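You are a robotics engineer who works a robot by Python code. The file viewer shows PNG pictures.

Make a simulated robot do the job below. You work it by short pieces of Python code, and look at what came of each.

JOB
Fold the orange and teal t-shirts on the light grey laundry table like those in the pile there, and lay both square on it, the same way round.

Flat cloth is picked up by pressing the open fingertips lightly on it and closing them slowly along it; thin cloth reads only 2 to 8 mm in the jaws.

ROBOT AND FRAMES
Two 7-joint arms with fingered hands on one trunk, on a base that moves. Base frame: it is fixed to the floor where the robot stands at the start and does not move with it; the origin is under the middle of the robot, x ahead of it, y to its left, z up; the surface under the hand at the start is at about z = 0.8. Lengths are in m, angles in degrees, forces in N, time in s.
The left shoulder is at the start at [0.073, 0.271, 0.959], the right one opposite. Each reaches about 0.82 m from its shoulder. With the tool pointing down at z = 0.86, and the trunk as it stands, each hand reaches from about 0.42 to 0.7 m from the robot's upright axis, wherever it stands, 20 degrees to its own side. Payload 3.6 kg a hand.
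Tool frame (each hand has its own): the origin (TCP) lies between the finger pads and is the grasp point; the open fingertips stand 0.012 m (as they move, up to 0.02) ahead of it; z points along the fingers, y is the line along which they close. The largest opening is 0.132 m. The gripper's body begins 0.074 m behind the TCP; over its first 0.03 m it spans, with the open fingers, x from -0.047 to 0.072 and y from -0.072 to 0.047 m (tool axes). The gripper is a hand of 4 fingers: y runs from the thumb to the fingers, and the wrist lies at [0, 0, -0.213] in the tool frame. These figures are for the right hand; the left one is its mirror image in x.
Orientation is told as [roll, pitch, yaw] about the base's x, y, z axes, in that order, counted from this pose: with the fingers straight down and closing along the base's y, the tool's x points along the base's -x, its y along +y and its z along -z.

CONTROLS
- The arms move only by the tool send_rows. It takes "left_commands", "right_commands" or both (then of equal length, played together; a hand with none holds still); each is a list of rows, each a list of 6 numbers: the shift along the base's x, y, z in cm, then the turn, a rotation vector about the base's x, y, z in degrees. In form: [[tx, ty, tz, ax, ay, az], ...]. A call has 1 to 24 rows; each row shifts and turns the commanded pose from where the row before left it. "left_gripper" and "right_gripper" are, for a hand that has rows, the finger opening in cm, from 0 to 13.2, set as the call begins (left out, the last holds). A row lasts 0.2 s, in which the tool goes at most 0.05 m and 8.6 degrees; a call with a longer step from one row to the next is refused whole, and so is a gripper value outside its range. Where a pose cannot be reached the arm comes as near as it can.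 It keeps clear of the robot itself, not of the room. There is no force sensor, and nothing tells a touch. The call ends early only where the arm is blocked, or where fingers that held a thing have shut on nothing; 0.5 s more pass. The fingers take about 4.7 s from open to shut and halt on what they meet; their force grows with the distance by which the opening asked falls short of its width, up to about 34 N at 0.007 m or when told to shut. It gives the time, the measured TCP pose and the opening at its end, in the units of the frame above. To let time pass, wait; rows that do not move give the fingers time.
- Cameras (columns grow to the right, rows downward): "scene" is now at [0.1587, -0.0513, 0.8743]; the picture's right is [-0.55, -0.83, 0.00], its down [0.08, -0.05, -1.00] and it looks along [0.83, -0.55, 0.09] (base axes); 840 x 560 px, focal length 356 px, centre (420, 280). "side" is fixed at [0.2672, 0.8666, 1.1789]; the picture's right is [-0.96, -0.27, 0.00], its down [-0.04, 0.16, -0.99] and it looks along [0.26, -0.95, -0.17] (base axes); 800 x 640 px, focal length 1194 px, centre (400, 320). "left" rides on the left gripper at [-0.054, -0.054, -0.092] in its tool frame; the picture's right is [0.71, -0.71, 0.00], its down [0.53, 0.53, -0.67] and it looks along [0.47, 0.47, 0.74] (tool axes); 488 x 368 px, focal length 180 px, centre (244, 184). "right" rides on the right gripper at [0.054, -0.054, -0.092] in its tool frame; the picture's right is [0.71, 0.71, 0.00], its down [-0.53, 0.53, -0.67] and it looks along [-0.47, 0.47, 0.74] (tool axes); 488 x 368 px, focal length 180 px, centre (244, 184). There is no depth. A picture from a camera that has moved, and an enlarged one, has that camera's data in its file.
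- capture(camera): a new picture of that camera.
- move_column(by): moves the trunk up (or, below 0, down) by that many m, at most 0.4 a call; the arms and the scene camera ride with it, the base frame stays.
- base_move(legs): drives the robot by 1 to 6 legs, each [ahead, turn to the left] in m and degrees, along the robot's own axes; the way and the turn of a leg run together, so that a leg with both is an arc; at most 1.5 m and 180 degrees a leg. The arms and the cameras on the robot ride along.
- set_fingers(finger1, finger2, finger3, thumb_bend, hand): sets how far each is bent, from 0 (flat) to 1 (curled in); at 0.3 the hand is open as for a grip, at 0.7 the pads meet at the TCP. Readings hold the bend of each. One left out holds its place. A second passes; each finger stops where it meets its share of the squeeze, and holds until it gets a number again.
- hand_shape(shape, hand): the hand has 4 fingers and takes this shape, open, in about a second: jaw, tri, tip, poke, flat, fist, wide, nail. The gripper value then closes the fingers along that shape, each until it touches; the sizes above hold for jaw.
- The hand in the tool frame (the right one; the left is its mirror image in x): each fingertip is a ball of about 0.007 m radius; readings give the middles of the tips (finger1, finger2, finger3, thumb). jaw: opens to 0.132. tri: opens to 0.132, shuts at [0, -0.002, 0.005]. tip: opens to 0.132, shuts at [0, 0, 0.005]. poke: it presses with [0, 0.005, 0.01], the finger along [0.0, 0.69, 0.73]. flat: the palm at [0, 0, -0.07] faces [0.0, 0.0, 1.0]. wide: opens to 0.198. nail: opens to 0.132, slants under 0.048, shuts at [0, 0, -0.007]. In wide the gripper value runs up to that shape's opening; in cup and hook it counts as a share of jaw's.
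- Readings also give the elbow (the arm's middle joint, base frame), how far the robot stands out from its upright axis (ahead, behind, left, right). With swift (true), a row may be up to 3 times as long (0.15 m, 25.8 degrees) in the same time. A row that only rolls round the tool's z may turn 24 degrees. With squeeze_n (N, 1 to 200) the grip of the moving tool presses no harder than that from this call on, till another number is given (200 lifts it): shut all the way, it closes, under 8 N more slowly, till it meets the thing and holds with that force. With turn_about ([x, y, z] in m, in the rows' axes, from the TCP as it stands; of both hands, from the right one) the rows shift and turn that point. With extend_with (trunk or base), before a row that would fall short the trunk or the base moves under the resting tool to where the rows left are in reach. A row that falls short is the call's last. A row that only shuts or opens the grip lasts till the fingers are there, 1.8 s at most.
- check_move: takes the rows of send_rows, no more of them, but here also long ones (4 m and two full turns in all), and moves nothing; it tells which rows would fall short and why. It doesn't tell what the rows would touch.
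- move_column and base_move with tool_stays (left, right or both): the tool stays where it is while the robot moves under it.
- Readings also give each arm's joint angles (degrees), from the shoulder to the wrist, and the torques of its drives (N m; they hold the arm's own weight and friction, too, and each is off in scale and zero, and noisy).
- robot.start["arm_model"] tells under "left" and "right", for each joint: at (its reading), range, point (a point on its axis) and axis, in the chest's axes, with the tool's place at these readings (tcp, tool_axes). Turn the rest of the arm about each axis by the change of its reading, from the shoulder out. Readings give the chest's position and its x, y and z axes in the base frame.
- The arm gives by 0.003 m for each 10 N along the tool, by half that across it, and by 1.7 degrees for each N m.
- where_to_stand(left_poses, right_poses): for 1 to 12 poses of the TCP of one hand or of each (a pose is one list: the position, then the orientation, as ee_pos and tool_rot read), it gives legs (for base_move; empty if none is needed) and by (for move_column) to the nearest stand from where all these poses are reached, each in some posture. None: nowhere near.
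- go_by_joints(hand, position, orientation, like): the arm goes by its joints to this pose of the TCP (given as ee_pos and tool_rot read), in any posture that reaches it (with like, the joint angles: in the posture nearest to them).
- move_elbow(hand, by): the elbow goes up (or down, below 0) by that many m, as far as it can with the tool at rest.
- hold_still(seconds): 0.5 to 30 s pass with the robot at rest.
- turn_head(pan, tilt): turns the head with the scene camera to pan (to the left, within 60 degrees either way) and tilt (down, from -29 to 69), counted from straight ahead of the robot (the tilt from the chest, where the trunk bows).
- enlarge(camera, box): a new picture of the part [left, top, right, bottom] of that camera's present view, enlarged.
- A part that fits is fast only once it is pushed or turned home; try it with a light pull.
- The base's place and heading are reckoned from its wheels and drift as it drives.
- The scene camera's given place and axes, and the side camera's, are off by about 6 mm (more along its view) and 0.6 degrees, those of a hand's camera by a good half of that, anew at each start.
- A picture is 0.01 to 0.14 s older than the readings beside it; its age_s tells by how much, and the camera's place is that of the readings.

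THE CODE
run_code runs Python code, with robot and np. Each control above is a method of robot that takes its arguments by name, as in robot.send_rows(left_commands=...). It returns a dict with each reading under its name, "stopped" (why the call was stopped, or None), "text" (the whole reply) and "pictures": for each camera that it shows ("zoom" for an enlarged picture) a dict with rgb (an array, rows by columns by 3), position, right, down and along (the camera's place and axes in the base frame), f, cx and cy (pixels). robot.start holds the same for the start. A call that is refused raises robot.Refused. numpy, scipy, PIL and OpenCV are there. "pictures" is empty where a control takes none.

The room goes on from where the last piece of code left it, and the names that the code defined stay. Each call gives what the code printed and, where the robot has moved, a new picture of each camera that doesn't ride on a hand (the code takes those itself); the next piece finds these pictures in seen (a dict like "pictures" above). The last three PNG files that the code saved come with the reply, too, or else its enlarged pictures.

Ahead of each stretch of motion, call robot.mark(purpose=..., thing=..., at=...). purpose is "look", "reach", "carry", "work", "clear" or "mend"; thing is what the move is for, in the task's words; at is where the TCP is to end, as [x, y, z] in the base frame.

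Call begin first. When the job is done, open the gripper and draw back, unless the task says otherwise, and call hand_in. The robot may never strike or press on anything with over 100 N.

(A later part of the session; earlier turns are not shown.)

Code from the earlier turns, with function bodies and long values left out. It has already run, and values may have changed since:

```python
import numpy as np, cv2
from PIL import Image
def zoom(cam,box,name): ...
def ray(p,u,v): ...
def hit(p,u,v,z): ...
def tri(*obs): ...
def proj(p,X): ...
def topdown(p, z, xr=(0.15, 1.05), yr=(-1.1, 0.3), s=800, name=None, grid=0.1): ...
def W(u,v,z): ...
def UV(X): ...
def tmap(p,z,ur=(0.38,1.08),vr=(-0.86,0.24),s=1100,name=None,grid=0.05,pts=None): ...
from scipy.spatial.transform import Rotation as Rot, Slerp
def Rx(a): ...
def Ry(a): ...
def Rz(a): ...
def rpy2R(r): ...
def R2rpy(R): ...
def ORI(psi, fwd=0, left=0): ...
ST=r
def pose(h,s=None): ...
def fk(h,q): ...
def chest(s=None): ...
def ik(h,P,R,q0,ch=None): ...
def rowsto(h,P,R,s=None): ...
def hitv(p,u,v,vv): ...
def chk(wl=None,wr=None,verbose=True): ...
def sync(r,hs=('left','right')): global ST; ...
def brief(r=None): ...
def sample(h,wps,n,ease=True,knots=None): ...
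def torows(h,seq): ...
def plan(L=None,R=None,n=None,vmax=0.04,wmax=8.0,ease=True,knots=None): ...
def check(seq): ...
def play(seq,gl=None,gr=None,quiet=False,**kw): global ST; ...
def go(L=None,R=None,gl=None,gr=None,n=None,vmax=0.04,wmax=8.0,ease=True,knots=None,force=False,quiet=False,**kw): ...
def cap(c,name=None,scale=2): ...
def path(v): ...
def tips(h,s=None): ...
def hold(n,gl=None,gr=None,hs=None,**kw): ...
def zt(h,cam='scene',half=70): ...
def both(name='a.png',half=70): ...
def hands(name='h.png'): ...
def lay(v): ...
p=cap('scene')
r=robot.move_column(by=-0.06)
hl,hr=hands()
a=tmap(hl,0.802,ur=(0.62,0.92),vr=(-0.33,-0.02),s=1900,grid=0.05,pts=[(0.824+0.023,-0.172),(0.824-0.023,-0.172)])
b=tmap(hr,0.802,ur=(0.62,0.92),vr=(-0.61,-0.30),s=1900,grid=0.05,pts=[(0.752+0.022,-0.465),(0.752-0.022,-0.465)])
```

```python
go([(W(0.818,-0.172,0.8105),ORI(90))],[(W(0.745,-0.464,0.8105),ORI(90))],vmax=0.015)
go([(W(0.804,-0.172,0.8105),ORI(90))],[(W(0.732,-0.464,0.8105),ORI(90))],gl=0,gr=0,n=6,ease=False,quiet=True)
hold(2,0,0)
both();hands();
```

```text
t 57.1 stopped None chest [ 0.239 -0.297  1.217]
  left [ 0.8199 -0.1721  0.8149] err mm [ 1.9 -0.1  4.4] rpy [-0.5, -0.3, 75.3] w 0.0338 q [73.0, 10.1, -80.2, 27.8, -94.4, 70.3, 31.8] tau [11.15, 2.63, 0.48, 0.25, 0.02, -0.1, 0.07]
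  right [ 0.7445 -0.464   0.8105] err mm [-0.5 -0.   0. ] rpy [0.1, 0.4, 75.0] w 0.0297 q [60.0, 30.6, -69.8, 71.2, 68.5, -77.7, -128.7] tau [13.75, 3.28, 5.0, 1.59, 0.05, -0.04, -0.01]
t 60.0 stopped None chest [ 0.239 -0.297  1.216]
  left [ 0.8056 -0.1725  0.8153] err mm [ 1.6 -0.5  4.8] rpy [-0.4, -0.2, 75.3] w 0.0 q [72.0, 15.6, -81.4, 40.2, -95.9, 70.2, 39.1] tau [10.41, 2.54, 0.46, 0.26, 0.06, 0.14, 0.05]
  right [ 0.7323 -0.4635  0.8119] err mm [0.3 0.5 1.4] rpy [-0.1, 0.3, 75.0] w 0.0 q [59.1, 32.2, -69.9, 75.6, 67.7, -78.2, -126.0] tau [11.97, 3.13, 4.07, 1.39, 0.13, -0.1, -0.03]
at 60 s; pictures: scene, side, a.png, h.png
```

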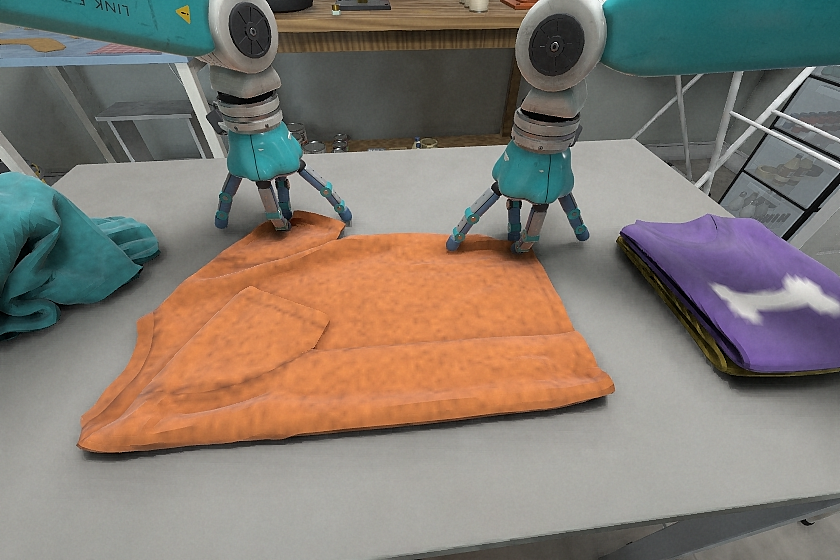

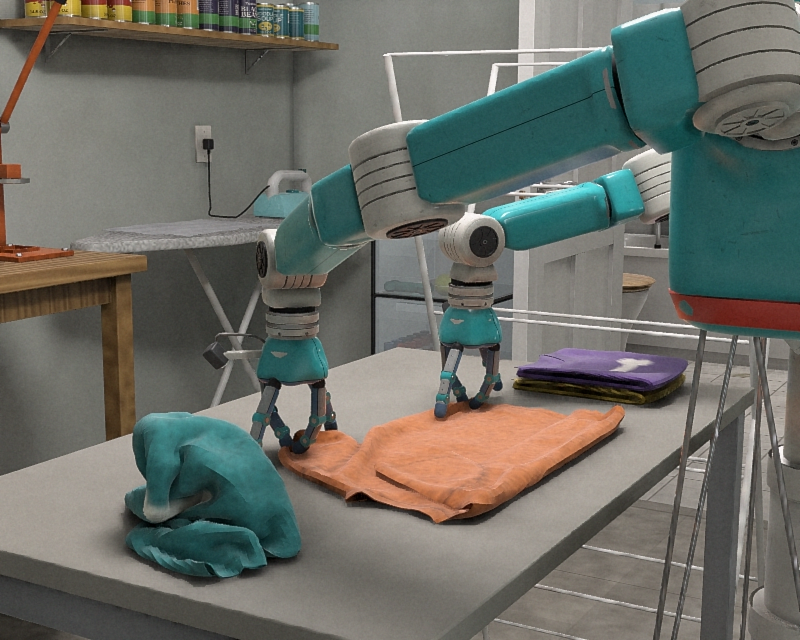

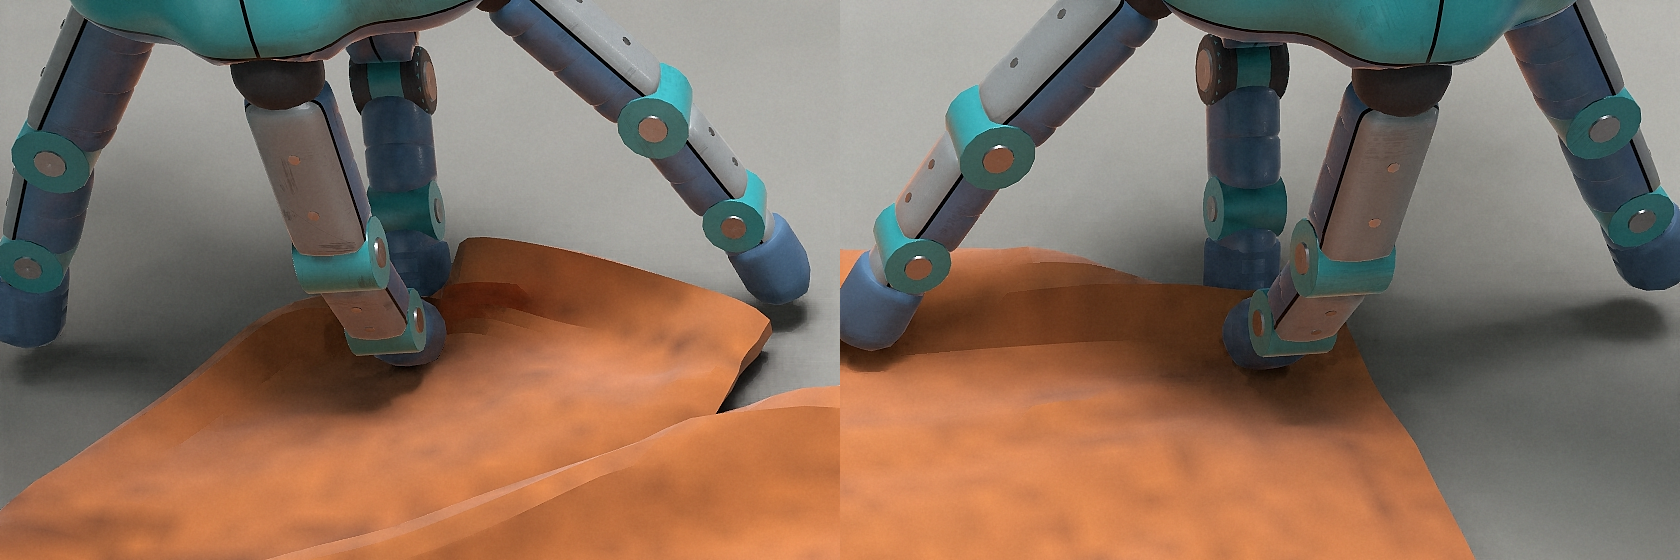

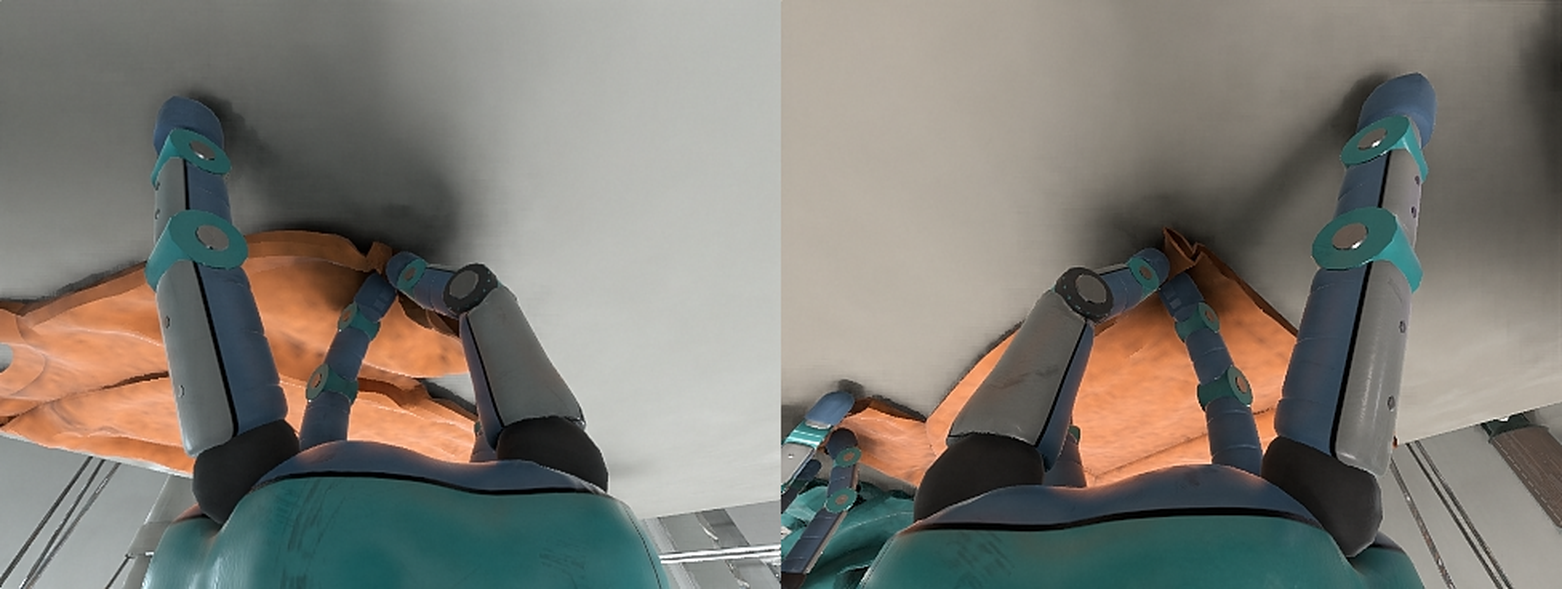

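```python
robot.mark(purpose="work",thing="orange t-shirt",at=W(0.645,-0.464,0.825).tolist())
go([(W(0.800,-0.172,0.85),ORI(90,3)),(W(0.765,-0.170,0.905),ORI(90,8)),(W(0.69,-0.168,0.93),ORI(90,15))],
   [(W(0.731,-0.464,0.828),ORI(90,3)),(W(0.718,-0.464,0.848),ORI(90,8)),(W(0.69,-0.464,0.858),ORI(90,15))],vmax=0.025,knots=[1,2.5,4.3])
hands();
```

```text
t 63.4 stopped None chest [ 0.241 -0.297  1.216]
  left [ 0.6902 -0.1678  0.9297] err mm [ 0.2  0.2 -0.3] rpy [-14.7, 0.0, 75.3] w 0.0 q [77.4, 43.2, -83.4, 108.7, -113.6, 75.8, 85.3] tau [14.49, 3.62, 4.91, 0.43, -0.23, -0.02, 0.01]
  right [ 0.6899 -0.4635  0.857 ] err mm [-0.1  0.5 -1. ] rpy [-14.9, 0.3, 75.0] w 0.0 q [56.4, 42.8, -71.1, 105.9, 51.4, -79.7, -105.0] tau [12.71, 4.18, 5.81, 2.03, -0.13, -0.05, -0.02]
at 63 s; pictures: scene, side, h.png
```

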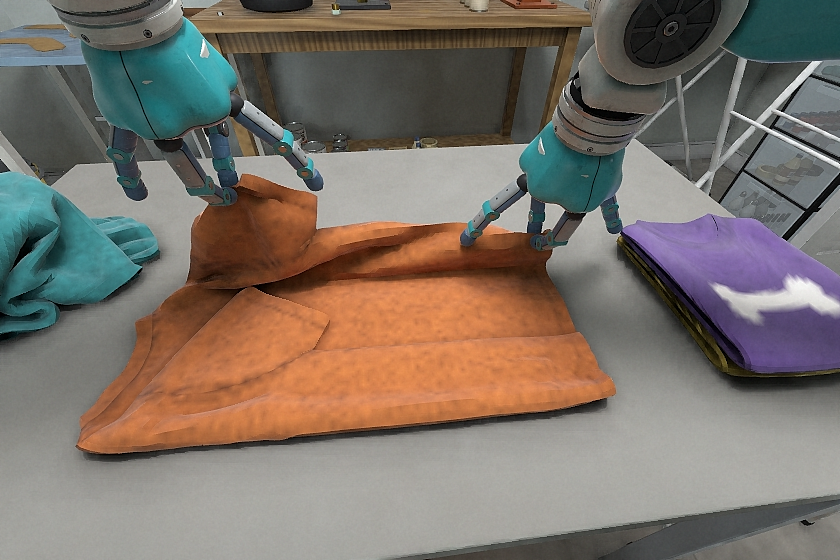

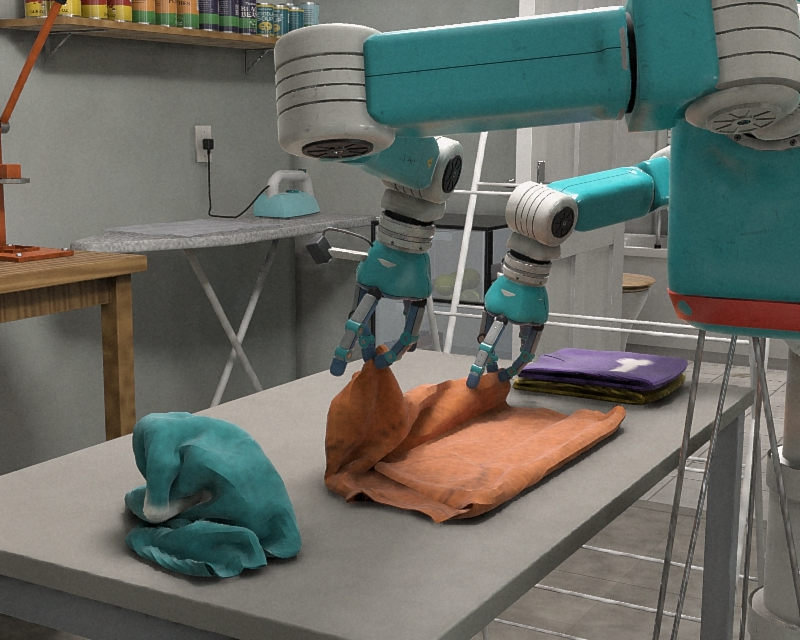

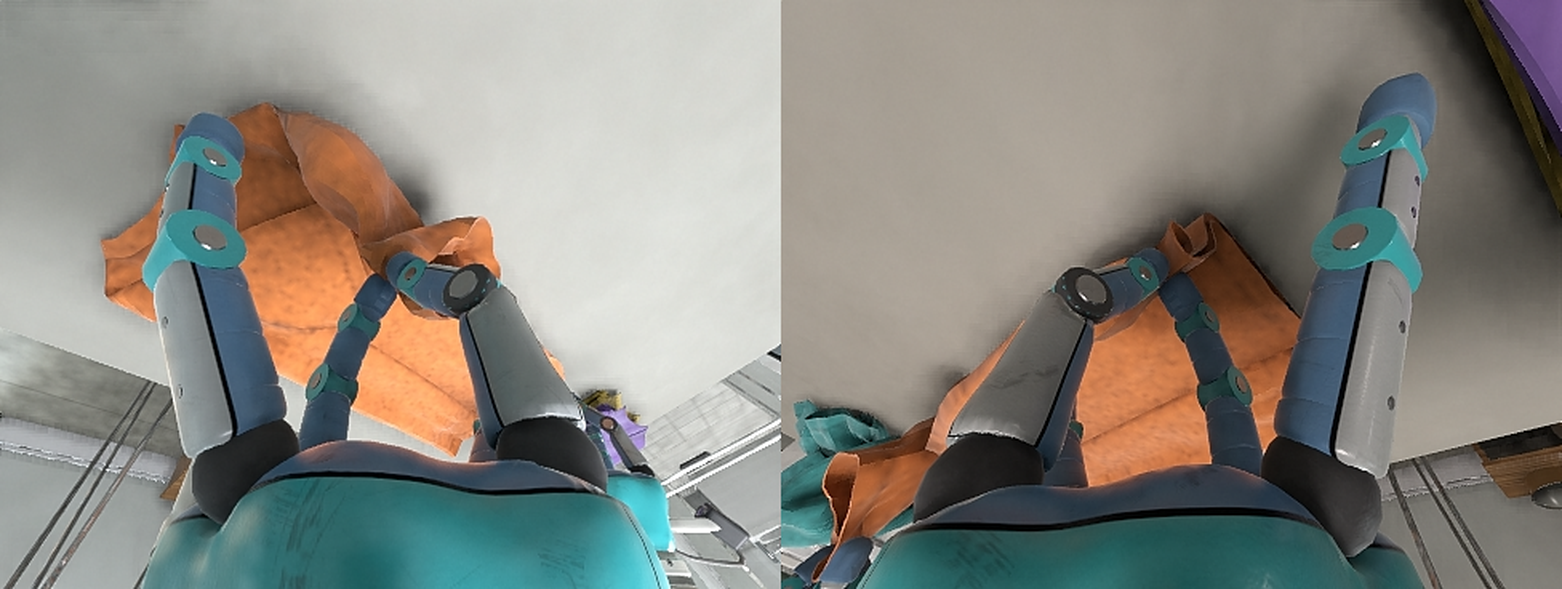

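```python
go([(W(0.62,-0.162,0.912),ORI(90,22)),(W(0.572,-0.158,0.872),ORI(90,27)),(W(0.553,-0.156,0.842),ORI(90,30))],
   [(W(0.665,-0.467,0.854),ORI(90,22)),(W(0.646,-0.469,0.842),ORI(90,27)),(W(0.637,-0.470,0.830),ORI(90,30))],vmax=0.02,knots=[2,3.6,4.6])
hands();p=cap('scene');tmap(p,0.806,name='a.png');
```

```text
t 66.2 stopped None chest [ 0.24  -0.297  1.216]
  left [ 0.5526 -0.1564  0.8418] err mm [-0.4 -0.4 -0.2] rpy [-30.2, 0.0, 75.1] w 0.0 q [61.4, 37.7, -100.7, 132.5, -158.4, 91.3, 116.8] tau [10.66, 2.83, 2.83, 2.69, -0.29, 0.12, 0.0]
  right [ 0.6366 -0.4692  0.8292] err mm [-0.4  0.8 -0.8] rpy [-29.7, 0.1, 75.1] w 0.0 q [46.9, 45.2, -78.7, 121.0, 22.7, -81.3, -89.7] tau [10.06, 3.2, 4.93, 2.33, -0.24, -0.13, -0.08]
at 66 s; pictures: scene, side, h.png, a.png
```

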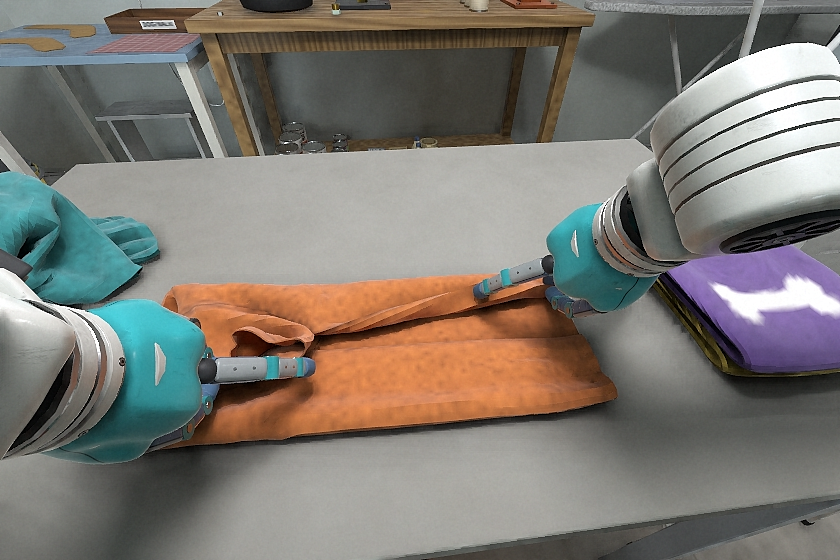

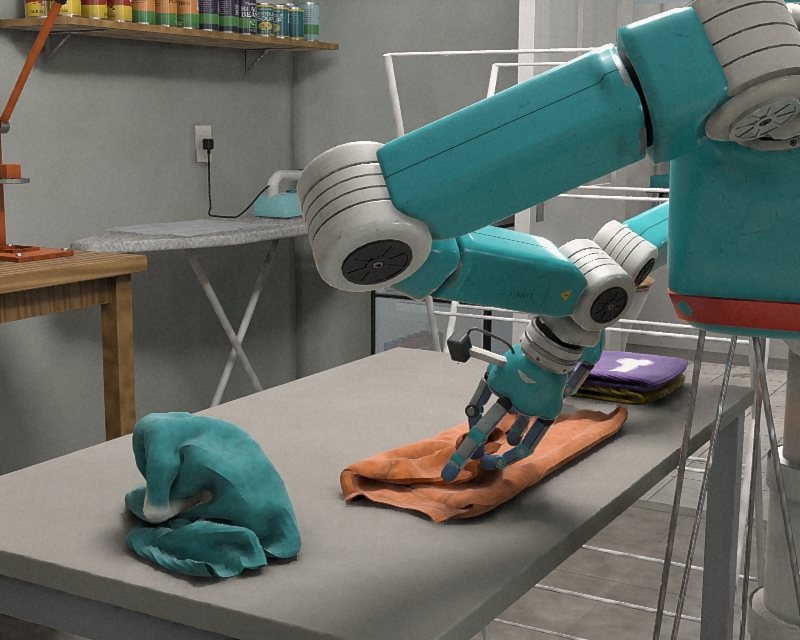

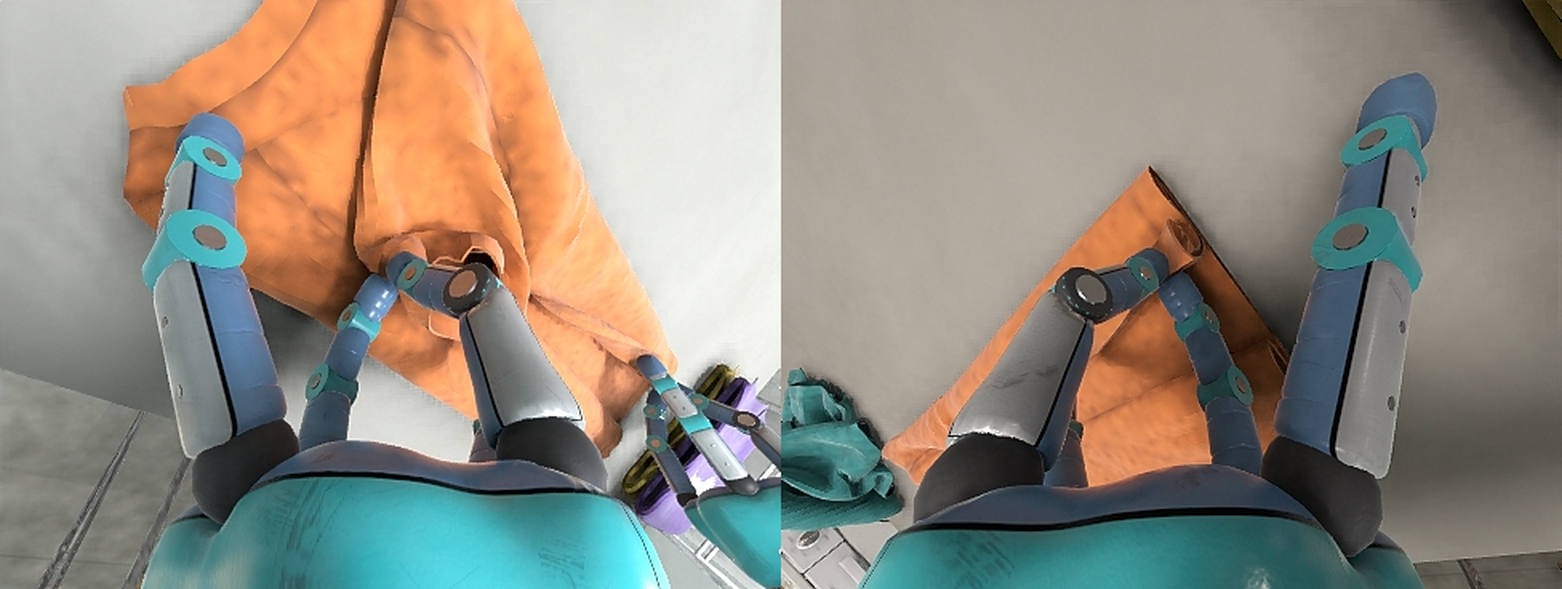

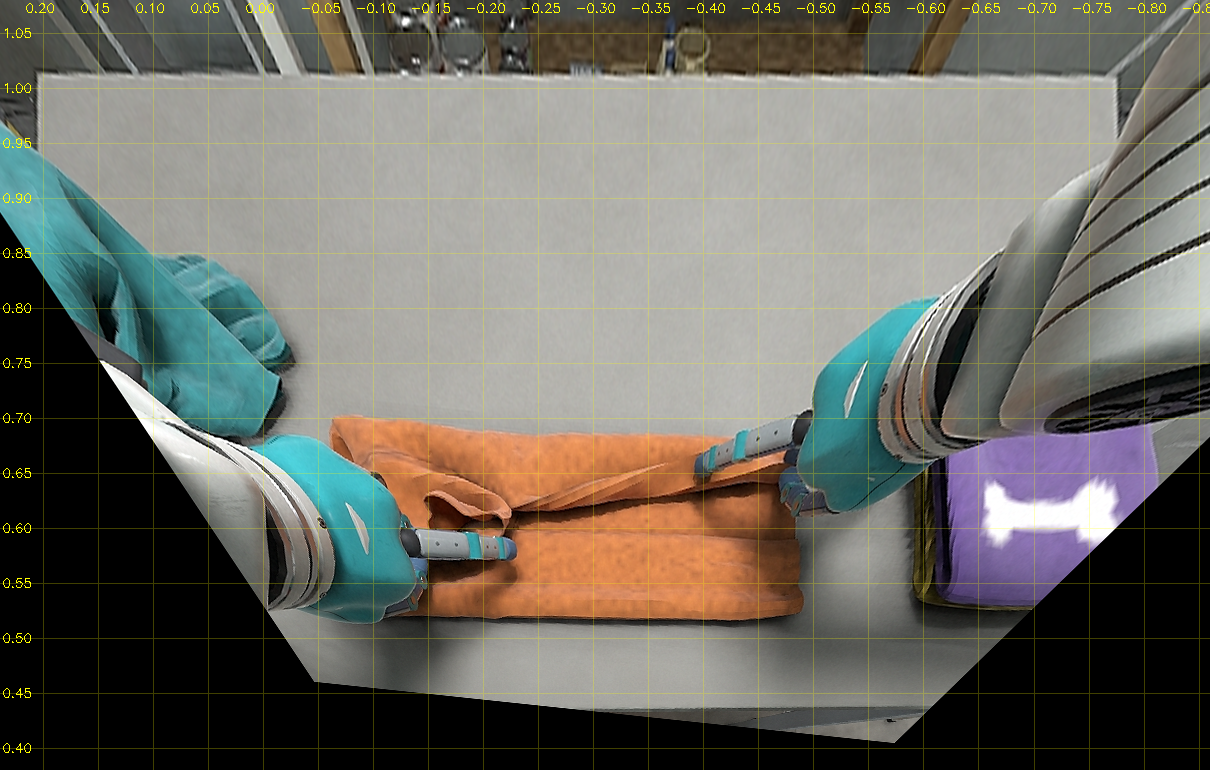

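```python
robot.mark(purpose="clear",thing="orange t-shirt",at=W(0.59,-0.47,0.90).tolist())
go([(W(0.535,-0.156,0.836),ORI(90,18)),(W(0.512,-0.156,0.836),ORI(90,8))],[(W(0.618,-0.470,0.828),ORI(90,18)),(W(0.595,-0.470,0.828),ORI(90,8))],gl=3,gr=3,n=9,quiet=True)
go([(W(0.505,-0.15,0.865),ORI(90,3)),(W(0.56,-0.08,0.93),ORI(90,0))],[(W(0.585,-0.470,0.86),ORI(90,3)),(W(0.62,-0.47,0.93),ORI(90,0))],vmax=0.03)
hands();p=cap('scene');tmap(p,0.806,name='a.png');
```

```text
t 70.5 stopped None chest [ 0.24  -0.297  1.217]
  left [ 0.5601 -0.0801  0.9302] err mm [ 0.1 -0.1  0.2] rpy [-0.1, -0.1, 75.2] w 0.0314 q [72.0, 62.2, -83.7, 131.6, -103.2, 76.4, 85.6] tau [11.8, 4.05, 4.0, 0.79, -0.17, 0.09, 0.07]
  right [ 0.6197 -0.4697  0.9295] err mm [-0.3  0.3 -0.5] rpy [-0.1, 0.0, 74.9] w 0.0309 q [61.0, 48.1, -65.0, 116.2, 74.1, -91.3, -102.5] tau [12.09, 3.49, 5.84, 1.15, -0.05, -0.06, -0.04]
at 71 s; pictures: scene, side, h.png, a.png
```

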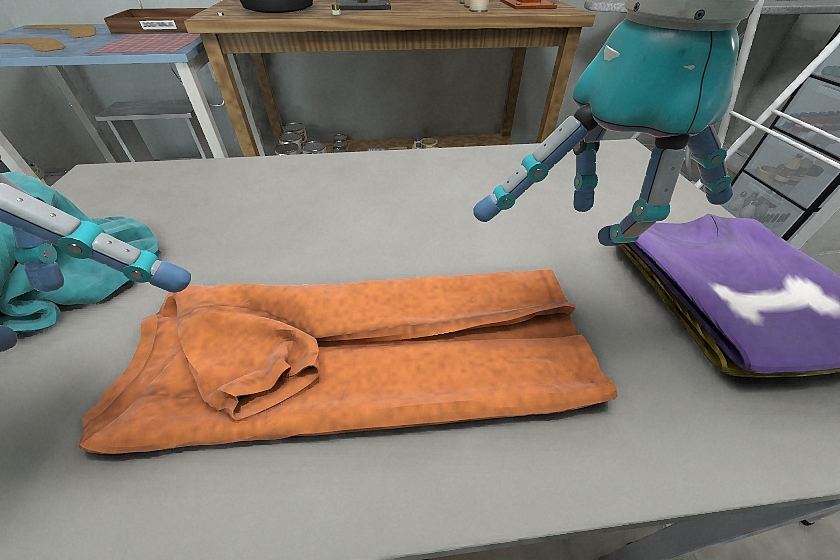

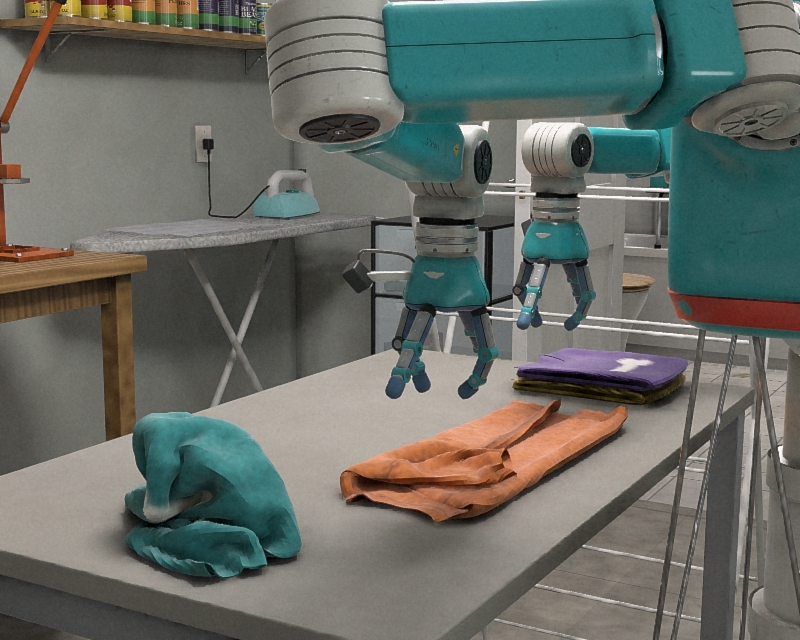

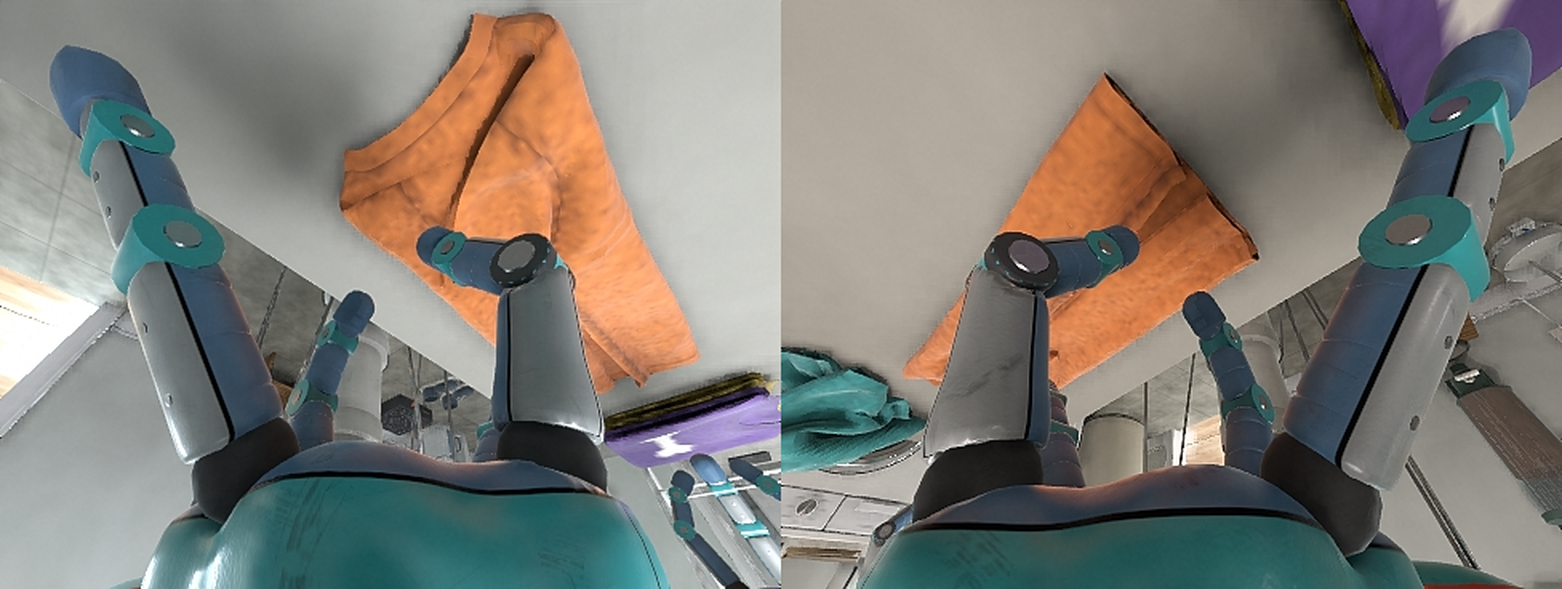

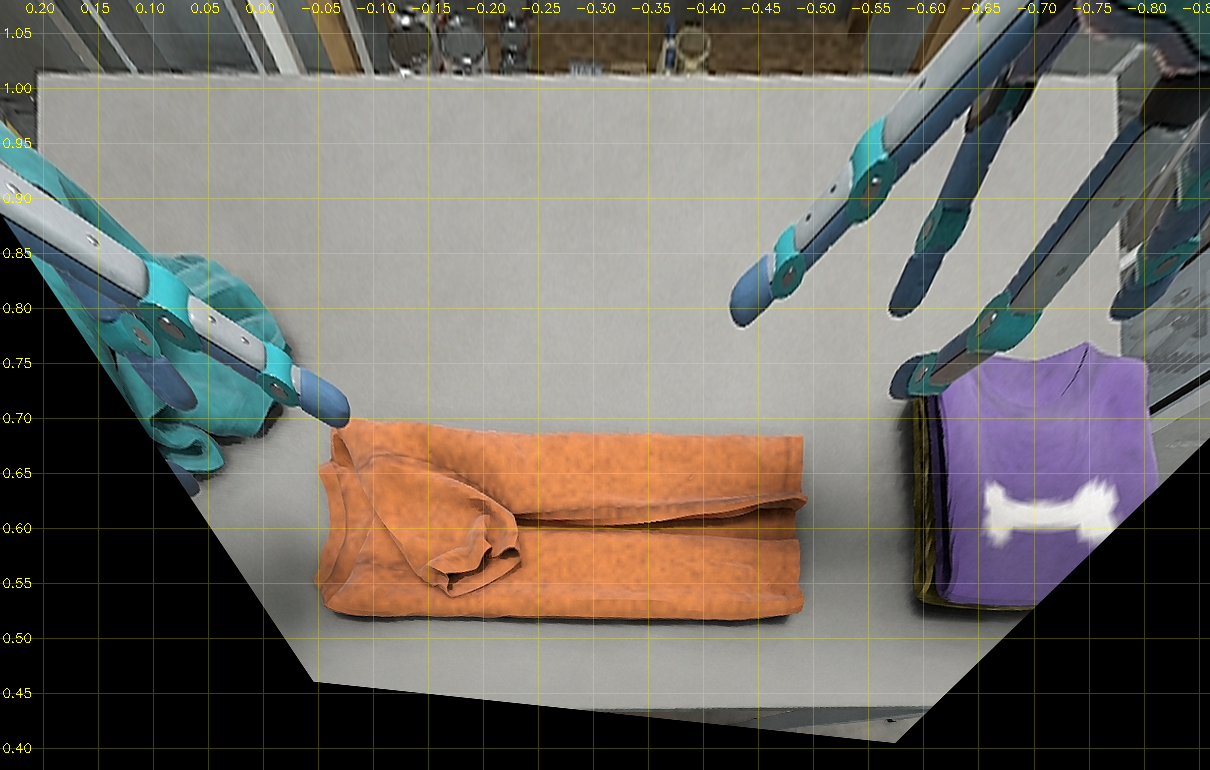

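```python
zoom('scene',[70,265,370,465],'a.png');zoom('side',[320,380,640,540],'b.png');
```

```text
at 71 s; pictures: a.png, b.png
```

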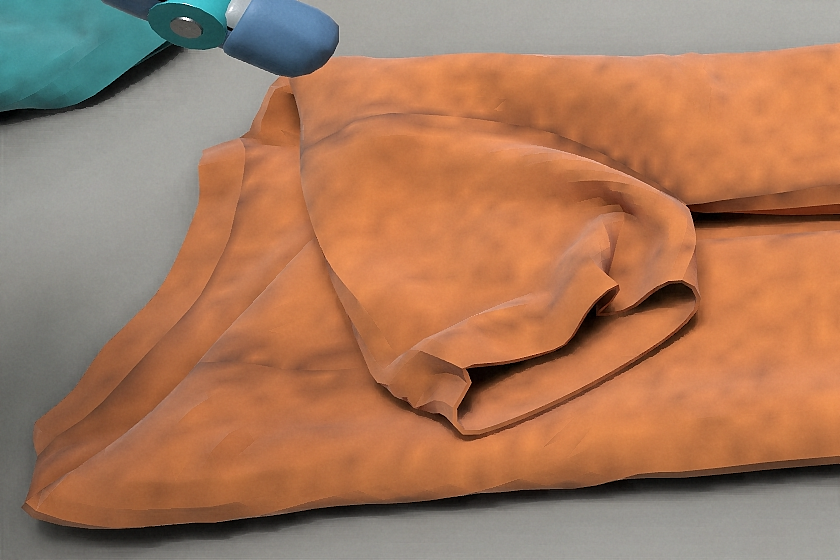

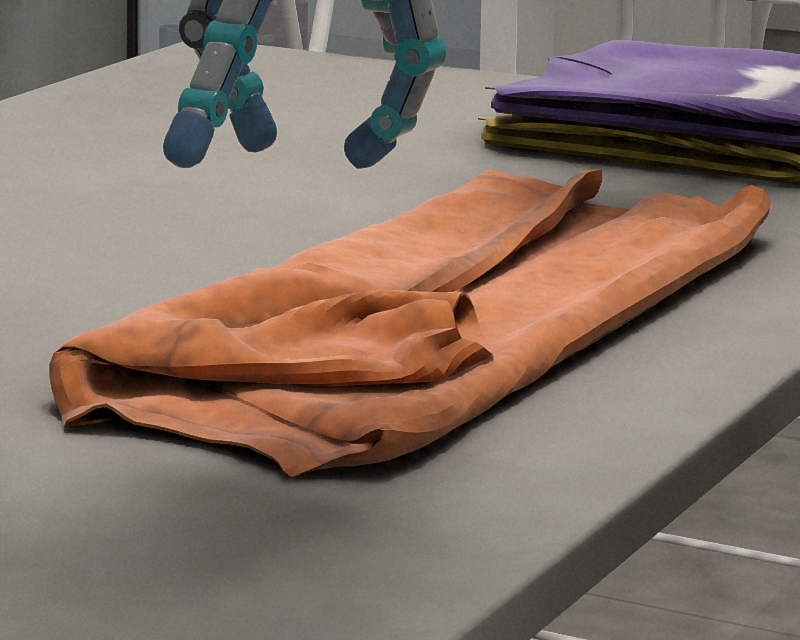

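```python
def hyp(ahead,turn,dz=0):
    x,y,hd=ST['robot x, y, heading'];c=np.array([x,y,0]);a=np.radians(hd+turn/2)
    c2=c+ahead*np.array([np.cos(a),np.sin(a),0])+[0,0,dz];M=Rz(-turn)
    return lambda w:[(c+M@(P-c2),M@R) for P,R in w]
def pair(u,v,z,ang,sp,psi,fwd=0,left=0):
    # ang: direction (table frame) from the right hand to the left hand
    d=np.array([np.cos(np.radians(ang)),np.sin(np.radians(ang))])*sp/2
    return (W(u+d[0],v+d[1],z),ORI(psi,fwd,left)),(W(u-d[0],v-d[1],z),ORI(psi,fwd,left))
def seqpair(lst): return [a for a,b in lst],[b for a,b in lst]
for turn in (-22,-30):
  for off in (-22,22):
    f=hyp(-0.015,turn)
    L,Rr=seqpair([pair(0.603,-0.465,0.90,0,0.135,off),pair(0.603,-0.465,0.815,0,0.135,off),pair(0.603,-0.44,0.95,0,0.135,off),pair(0.603,-0.36,1.02,0,0.135,off),pair(0.603,-0.24,0.85,0,0.135,off,0,-15),pair(0.603,-0.20,0.85,0,0.135,off),
       pair(0.603,-0.43,0.90,0,0.135,off,0,10),pair(0.603,-0.43,0.815,0,0.135,off,0,10),pair(0.603,-0.43,1.09,0,0.135,off),pair(0.68,-0.57,1.10,45,0.135,off+45,20,-10),pair(0.75,-0.675,1.09,90,0.135,off+90,35,-15),pair(0.63,-0.675,0.96,90,0.135,off+90,30,-5),pair(0.53,-0.675,0.87,90,0.135,off+90,25)])
    print('==',turn,off);chk(f(L),f(Rr))
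```

```text
== -22 -22
left hand would fall short: row 12, 13 (row 12: the arm would meet the robot's body; short by 0.088 m and 6.0 degrees; no clear posture reaches the last pose from here; with extend_with the robot looks for a place from which the rows are in reach)
right hand would fall short: row 5, 6, 7 (row 5: the arm would meet the robot's body; short by 0.098 m and 7.0 degrees; another posture of the arm reaches the last pose; with extend_with the robot looks for a place from which the rows are in reach)
== -22 22
left hand would fall short: row 12, 13 (row 12: the arm would meet the robot's body; short by 0.083 m and 5.0 degrees; no clear posture reaches the last pose from here; with extend_with the robot looks for a place from which the rows are in reach)
right hand would fall short: row 5, 6, 7 (row 5: the arm would meet the robot's body; short by 0.099 m and 7.0 degrees; another posture of the arm reaches the last pose; with extend_with the robot looks for a place from which the rows are in reach)
== -30 -22
left hand would fall short: row 13 (row 13: the arm would meet the robot's body; short by 0.078 m and 4.0 degrees; the last pose is in reach with the trunk moved by -0.35 m; with extend_with the robot looks for a place from which the rows are in reach)
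right hand would fall short: row 5, 6, 7 (row 5: the arm would meet the robot's body; short by 0.146 m and 10.0 degrees; another posture of the arm reaches the last pose; with extend_with the robot looks for a place from which the rows are in reach)
== -30 22
left hand would fall short: row 13 (row 13: the arm would meet the robot's body; short by 0.076 m and 4.0 degrees; the last pose is in reach with the trunk moved by -0.4 m; with extend_with the robot looks for a place from which the rows are in reach)
right hand would fall short: row 5, 6, 7 (row 5: the arm would meet the robot's body; short by 0.147 m and 11.0 degrees; another posture of the arm reaches the last pose; with extend_with the robot looks for a place from which the rows are in reach)
at 71 s; pictures: scene, side
```

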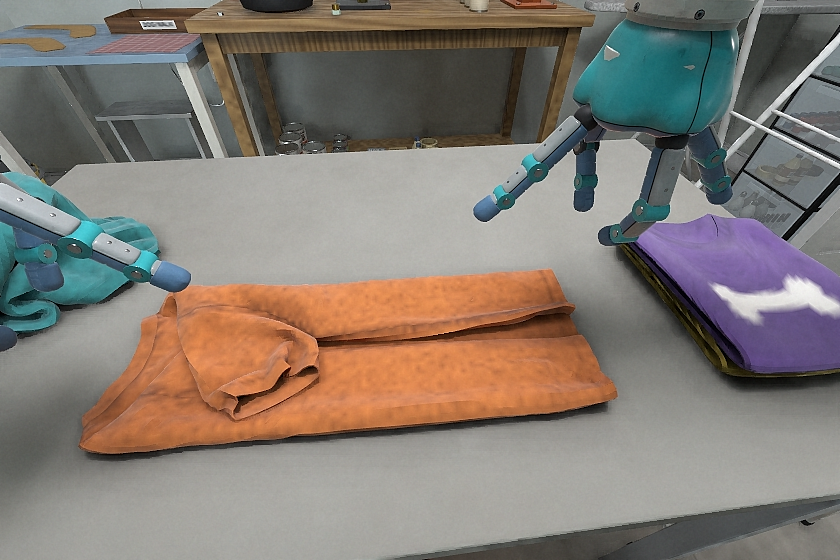

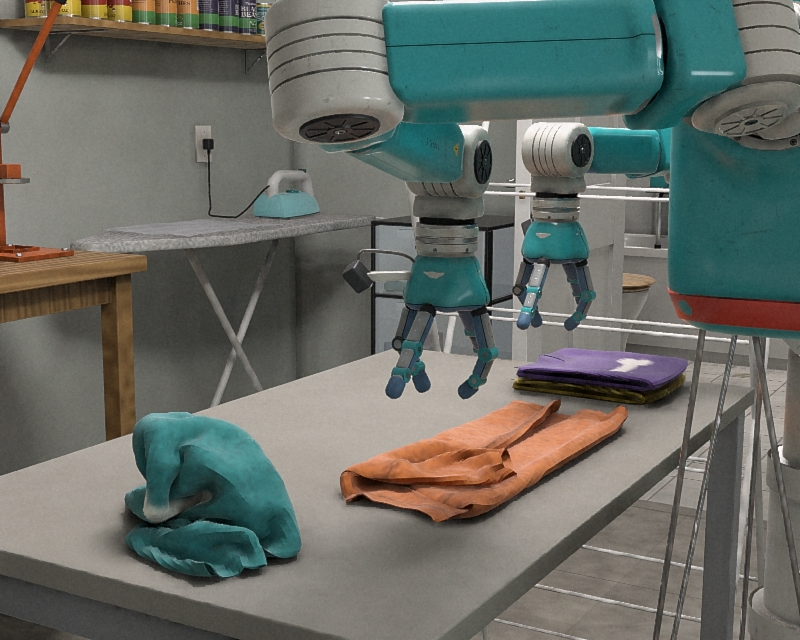

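```python
import time
t0=time.time()
ax=UV(list(ST['robot x, y, heading'][:2])+[0]);print(ax,ST['robot x, y, heading'])
def ok1(h,w):
    p0,r0=pose(h);rows=[]
    for P,R in w:
        rows.append(list((P-p0)*100)+list(Rot.from_matrix(R@r0.T).as_rotvec(degrees=True)));p0,r0=P,R
    return robot.check_move(**{h+'_commands':rows})['text']
for dz in (0,0.1):
    print('trunk +',dz)
    for a in (0.55,0.5,0.45,0.4,0.35,0.3):
        line=''
        for l in (0.2,0.15,0.1,0.05,0.0,-0.05,-0.1):
            t=ok1('right',[(W(ax[0]+0.45,ax[1]-0.15,0.9-dz),ORI(45)),(W(ax[0]+a,ax[1]+l,0.82-dz),ORI(30))])
            line+=' o' if 'every row' in t else (' b' if 'body' in t else (' s' if 'stretched' in t else ' x'))
        print(a,line)
print(time.time()-t0)
```

```text
[ 0.23931844 -0.29697915  0.        ] [0.1543, -0.3488, -14.8]
trunk + 0
0.55  b b s s b o o
0.5  b b b b o o o
0.45  b b b o o o o
0.4  b b o o o o o
0.35  b b o o o o o
0.3  b b o o o o o
trunk + 0.1
0.55  b s b b s s s
0.5  b b s b s o o
0.45  b b b b o o o
0.4  b b b o o o o
0.35  b b b o o o o
0.3  x x x o o o o
12.645462989807129
at 71 s; pictures: scene, side
```

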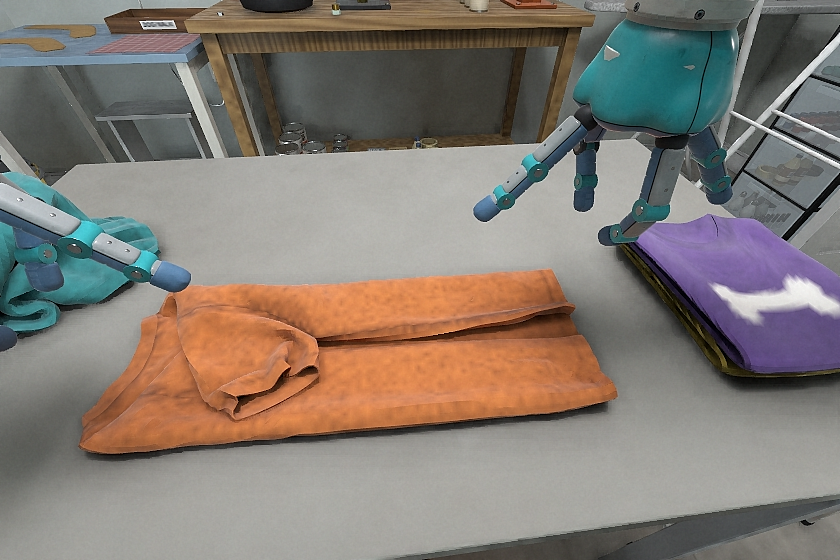

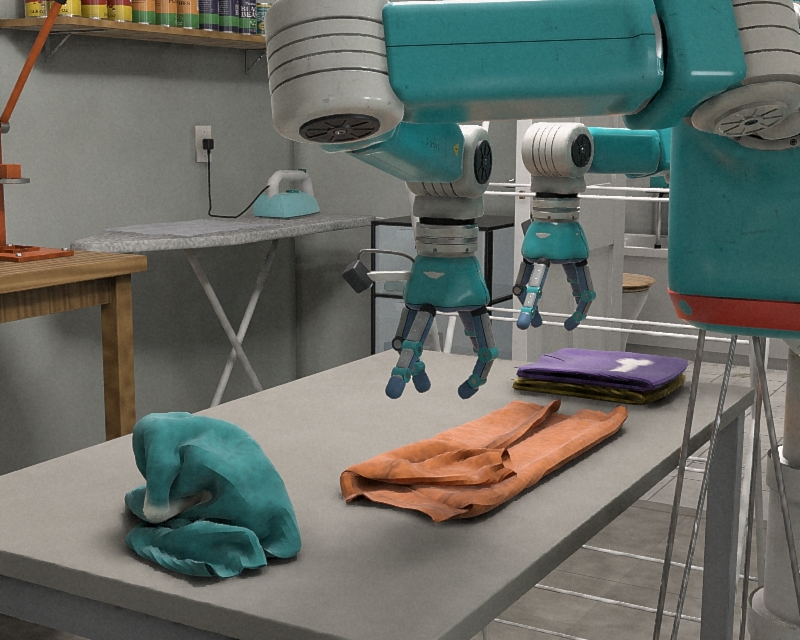

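```python
for turn in (-13,-17):
  for off in (-22,22):
    f=hyp(-0.02,turn)
    L,Rr=seqpair([pair(0.603,-0.465,0.90,0,0.135,off),pair(0.603,-0.465,0.815,0,0.135,off),pair(0.603,-0.47,0.95,0,0.135,off,0,-10),pair(0.603,-0.47,1.09,0,0.135,off,0,-15),pair(0.603,-0.45,1.02,0,0.135,off,0,-15),pair(0.603,-0.30,0.86,0,0.135,off,0,-10),pair(0.603,-0.28,0.85,0,0.135,off,0,-10),pair(0.603,-0.245,0.85,0,0.135,off,0,0),
       pair(0.603,-0.46,0.90,0,0.135,off,0,5),pair(0.603,-0.46,0.815,0,0.135,off,0,10),pair(0.603,-0.46,1.09,0,0.135,off)])
    print('==',turn,off);chk(f(L),f(Rr))
for turn in (-42,):
  for off in (-22,22):
    f=hyp(-0.025,turn)
    L,Rr=seqpair([pair(0.54,-0.62,1.09,-20,0.135,off-20),pair(0.66,-0.65,1.10,45,0.135,off+45,20,-10),pair(0.75,-0.675,1.09,90,0.135,off+90,35,-15),pair(0.63,-0.675,0.96,90,0.135,off+90,30,-5),pair(0.53,-0.675,0.87,90,0.135,off+90,22),pair(0.50,-0.675,0.95,90,0.135,off+90,12)])
    print('==',turn,off);chk(f(L),f(Rr))
```

```text
== -13 -22
left hand would fall short: row 10, 11 (row 10: the arm would meet the robot's body; short by 0.062 m and 4.0 degrees; another posture of the arm reaches the last pose; with extend_with the robot looks for a place from which the rows are in reach)
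== -13 22
left hand would fall short: row 10, 11 (row 10: the arm would meet the robot's body; short by 0.064 m and 4.0 degrees; another posture of the arm reaches the last pose; with extend_with the robot looks for a place from which the rows are in reach)
== -17 -22
left hand would fall short: row 10 (row 10: the arm would meet the robot's body; short by 0.016 m and 1.0 degrees; another posture of the arm reaches the last pose; with extend_with the robot looks for a place from which the rows are in reach)
right hand would fall short: row 7, 8 (row 7: the arm would meet the robot's body; short by 0.011 m and 0.0 degrees; another posture of the arm reaches the last pose; with extend_with the robot looks for a place from which the rows are in reach)
== -17 22
left hand would fall short: row 10 (row 10: the arm would meet the robot's body; short by 0.016 m and 1.0 degrees; another posture of the arm reaches the last pose; with extend_with the robot looks for a place from which the rows are in reach)
right hand would fall short: row 7, 8 (row 7: the arm would meet the robot's body; short by 0.011 m and 0.0 degrees; another posture of the arm reaches the last pose; with extend_with the robot looks for a place from which the rows are in reach)
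== -42 -22
every row is in reach
== -42 22
right hand would fall short: row 3, 4, 6 (row 3: joint 7 at its end (1 is at the shoulder); short by 0.033 m and 10.0 degrees; another posture of the arm reaches the last pose; with extend_with the robot looks for a place from which the rows are in reach)
at 71 s; pictures: scene, side
```

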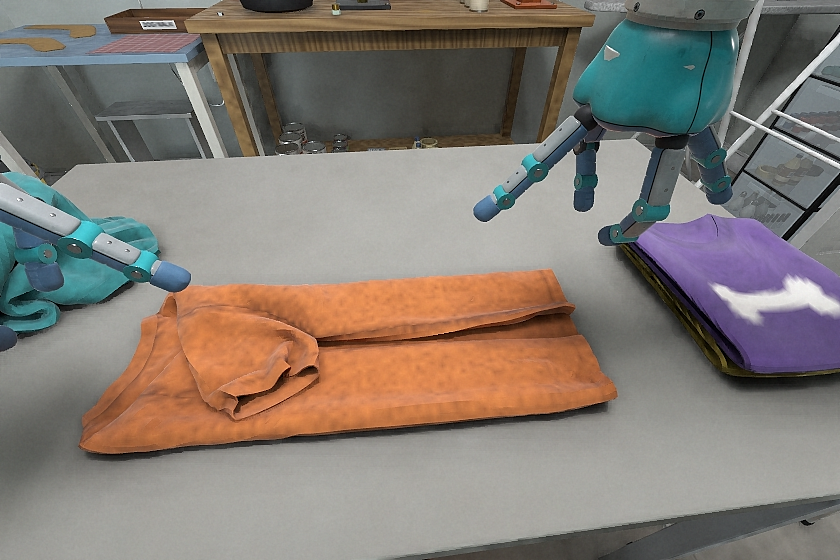

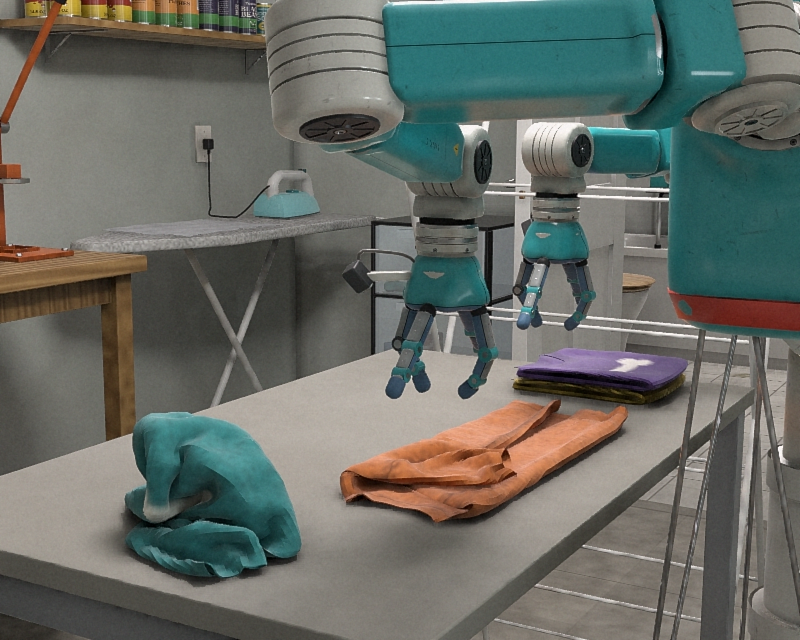

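```python
for turn,dz in ((-15,0),(-16,-0.04),(-18,-0.04)):
    off=-22
    f=hyp(-0.02,turn,dz)
    L,Rr=seqpair([pair(0.603,-0.465,0.90,0,0.132,off),pair(0.603,-0.465,0.815,0,0.132,off,-2,6),pair(0.603,-0.47,0.95,0,0.132,off,0,-10),pair(0.603,-0.48,1.09,0,0.132,off,0,-15),pair(0.603,-0.45,1.02,0,0.132,off,0,-15),pair(0.603,-0.31,0.87,0,0.132,off,0,-20),pair(0.603,-0.285,0.85,0,0.132,off,0,-20),pair(0.603,-0.245,0.85,0,0.132,off,0,0),pair(0.603,-0.25,0.92,0,0.132,off,0,0)])
    print('==',turn,dz);chk(f(L),f(Rr))
for turn,dz in ((-40,0),(-40,-0.04)):
    f=hyp(-0.025,turn,dz)
    L,Rr=seqpair([pair(0.603,-0.47,0.92,0,0.132,off,0,0),pair(0.603,-0.47,0.818,0,0.132,off,-4,12),pair(0.603,-0.47,1.07,0,0.132,off,0,0),pair(0.66,-0.58,1.10,45,0.135,off+45,20,-10),pair(0.75,-0.675,1.09,90,0.135,off+90,35,-15),pair(0.63,-0.675,0.96,90,0.135,off+90,30,-5),pair(0.53,-0.675,0.87,90,0.135,off+90,22),pair(0.50,-0.675,0.95,90,0.135,off+90,12)])
    print('==',turn,dz);chk(f(L),f(Rr))
# does the test see the other hand?
L,Rr=seqpair([pair(0.66,-0.30,0.95,90,0.25,90),pair(0.66,-0.30,0.95,90,0.06,90)]);chk(L,Rr)
```

```text
== -15 0
left hand would fall short: row 2 (row 2: the arm would meet the robot's body; short by 0.021 m and 2.0 degrees; another posture of the arm reaches the last pose; with extend_with the robot looks for a place from which the rows are in reach)
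right hand would fall short: row 6, 7, 8 (row 6: the arm would meet the robot's body; short by 0.01 m and 0.0 degrees; another posture of the arm reaches the last pose; with extend_with the robot looks for a place from which the rows are in reach)
== -16 -0.04
right hand would fall short: row 6, 7, 8 (row 6: the arm would meet the robot's body; short by 0.01 m and 0.0 degrees; another posture of the arm reaches the last pose; with extend_with the robot looks for a place from which the rows are in reach)
== -18 -0.04
right hand would fall short: row 6, 7, 8 (row 6: the arm would meet the robot's body; short by 0.021 m and 0.0 degrees; another posture of the arm reaches the last pose; with extend_with the robot looks for a place from which the rows are in reach)
== -40 0
every row is in reach
== -40 -0.04
every row is in reach
every row is in reach
at 71 s; pictures: scene, side
```

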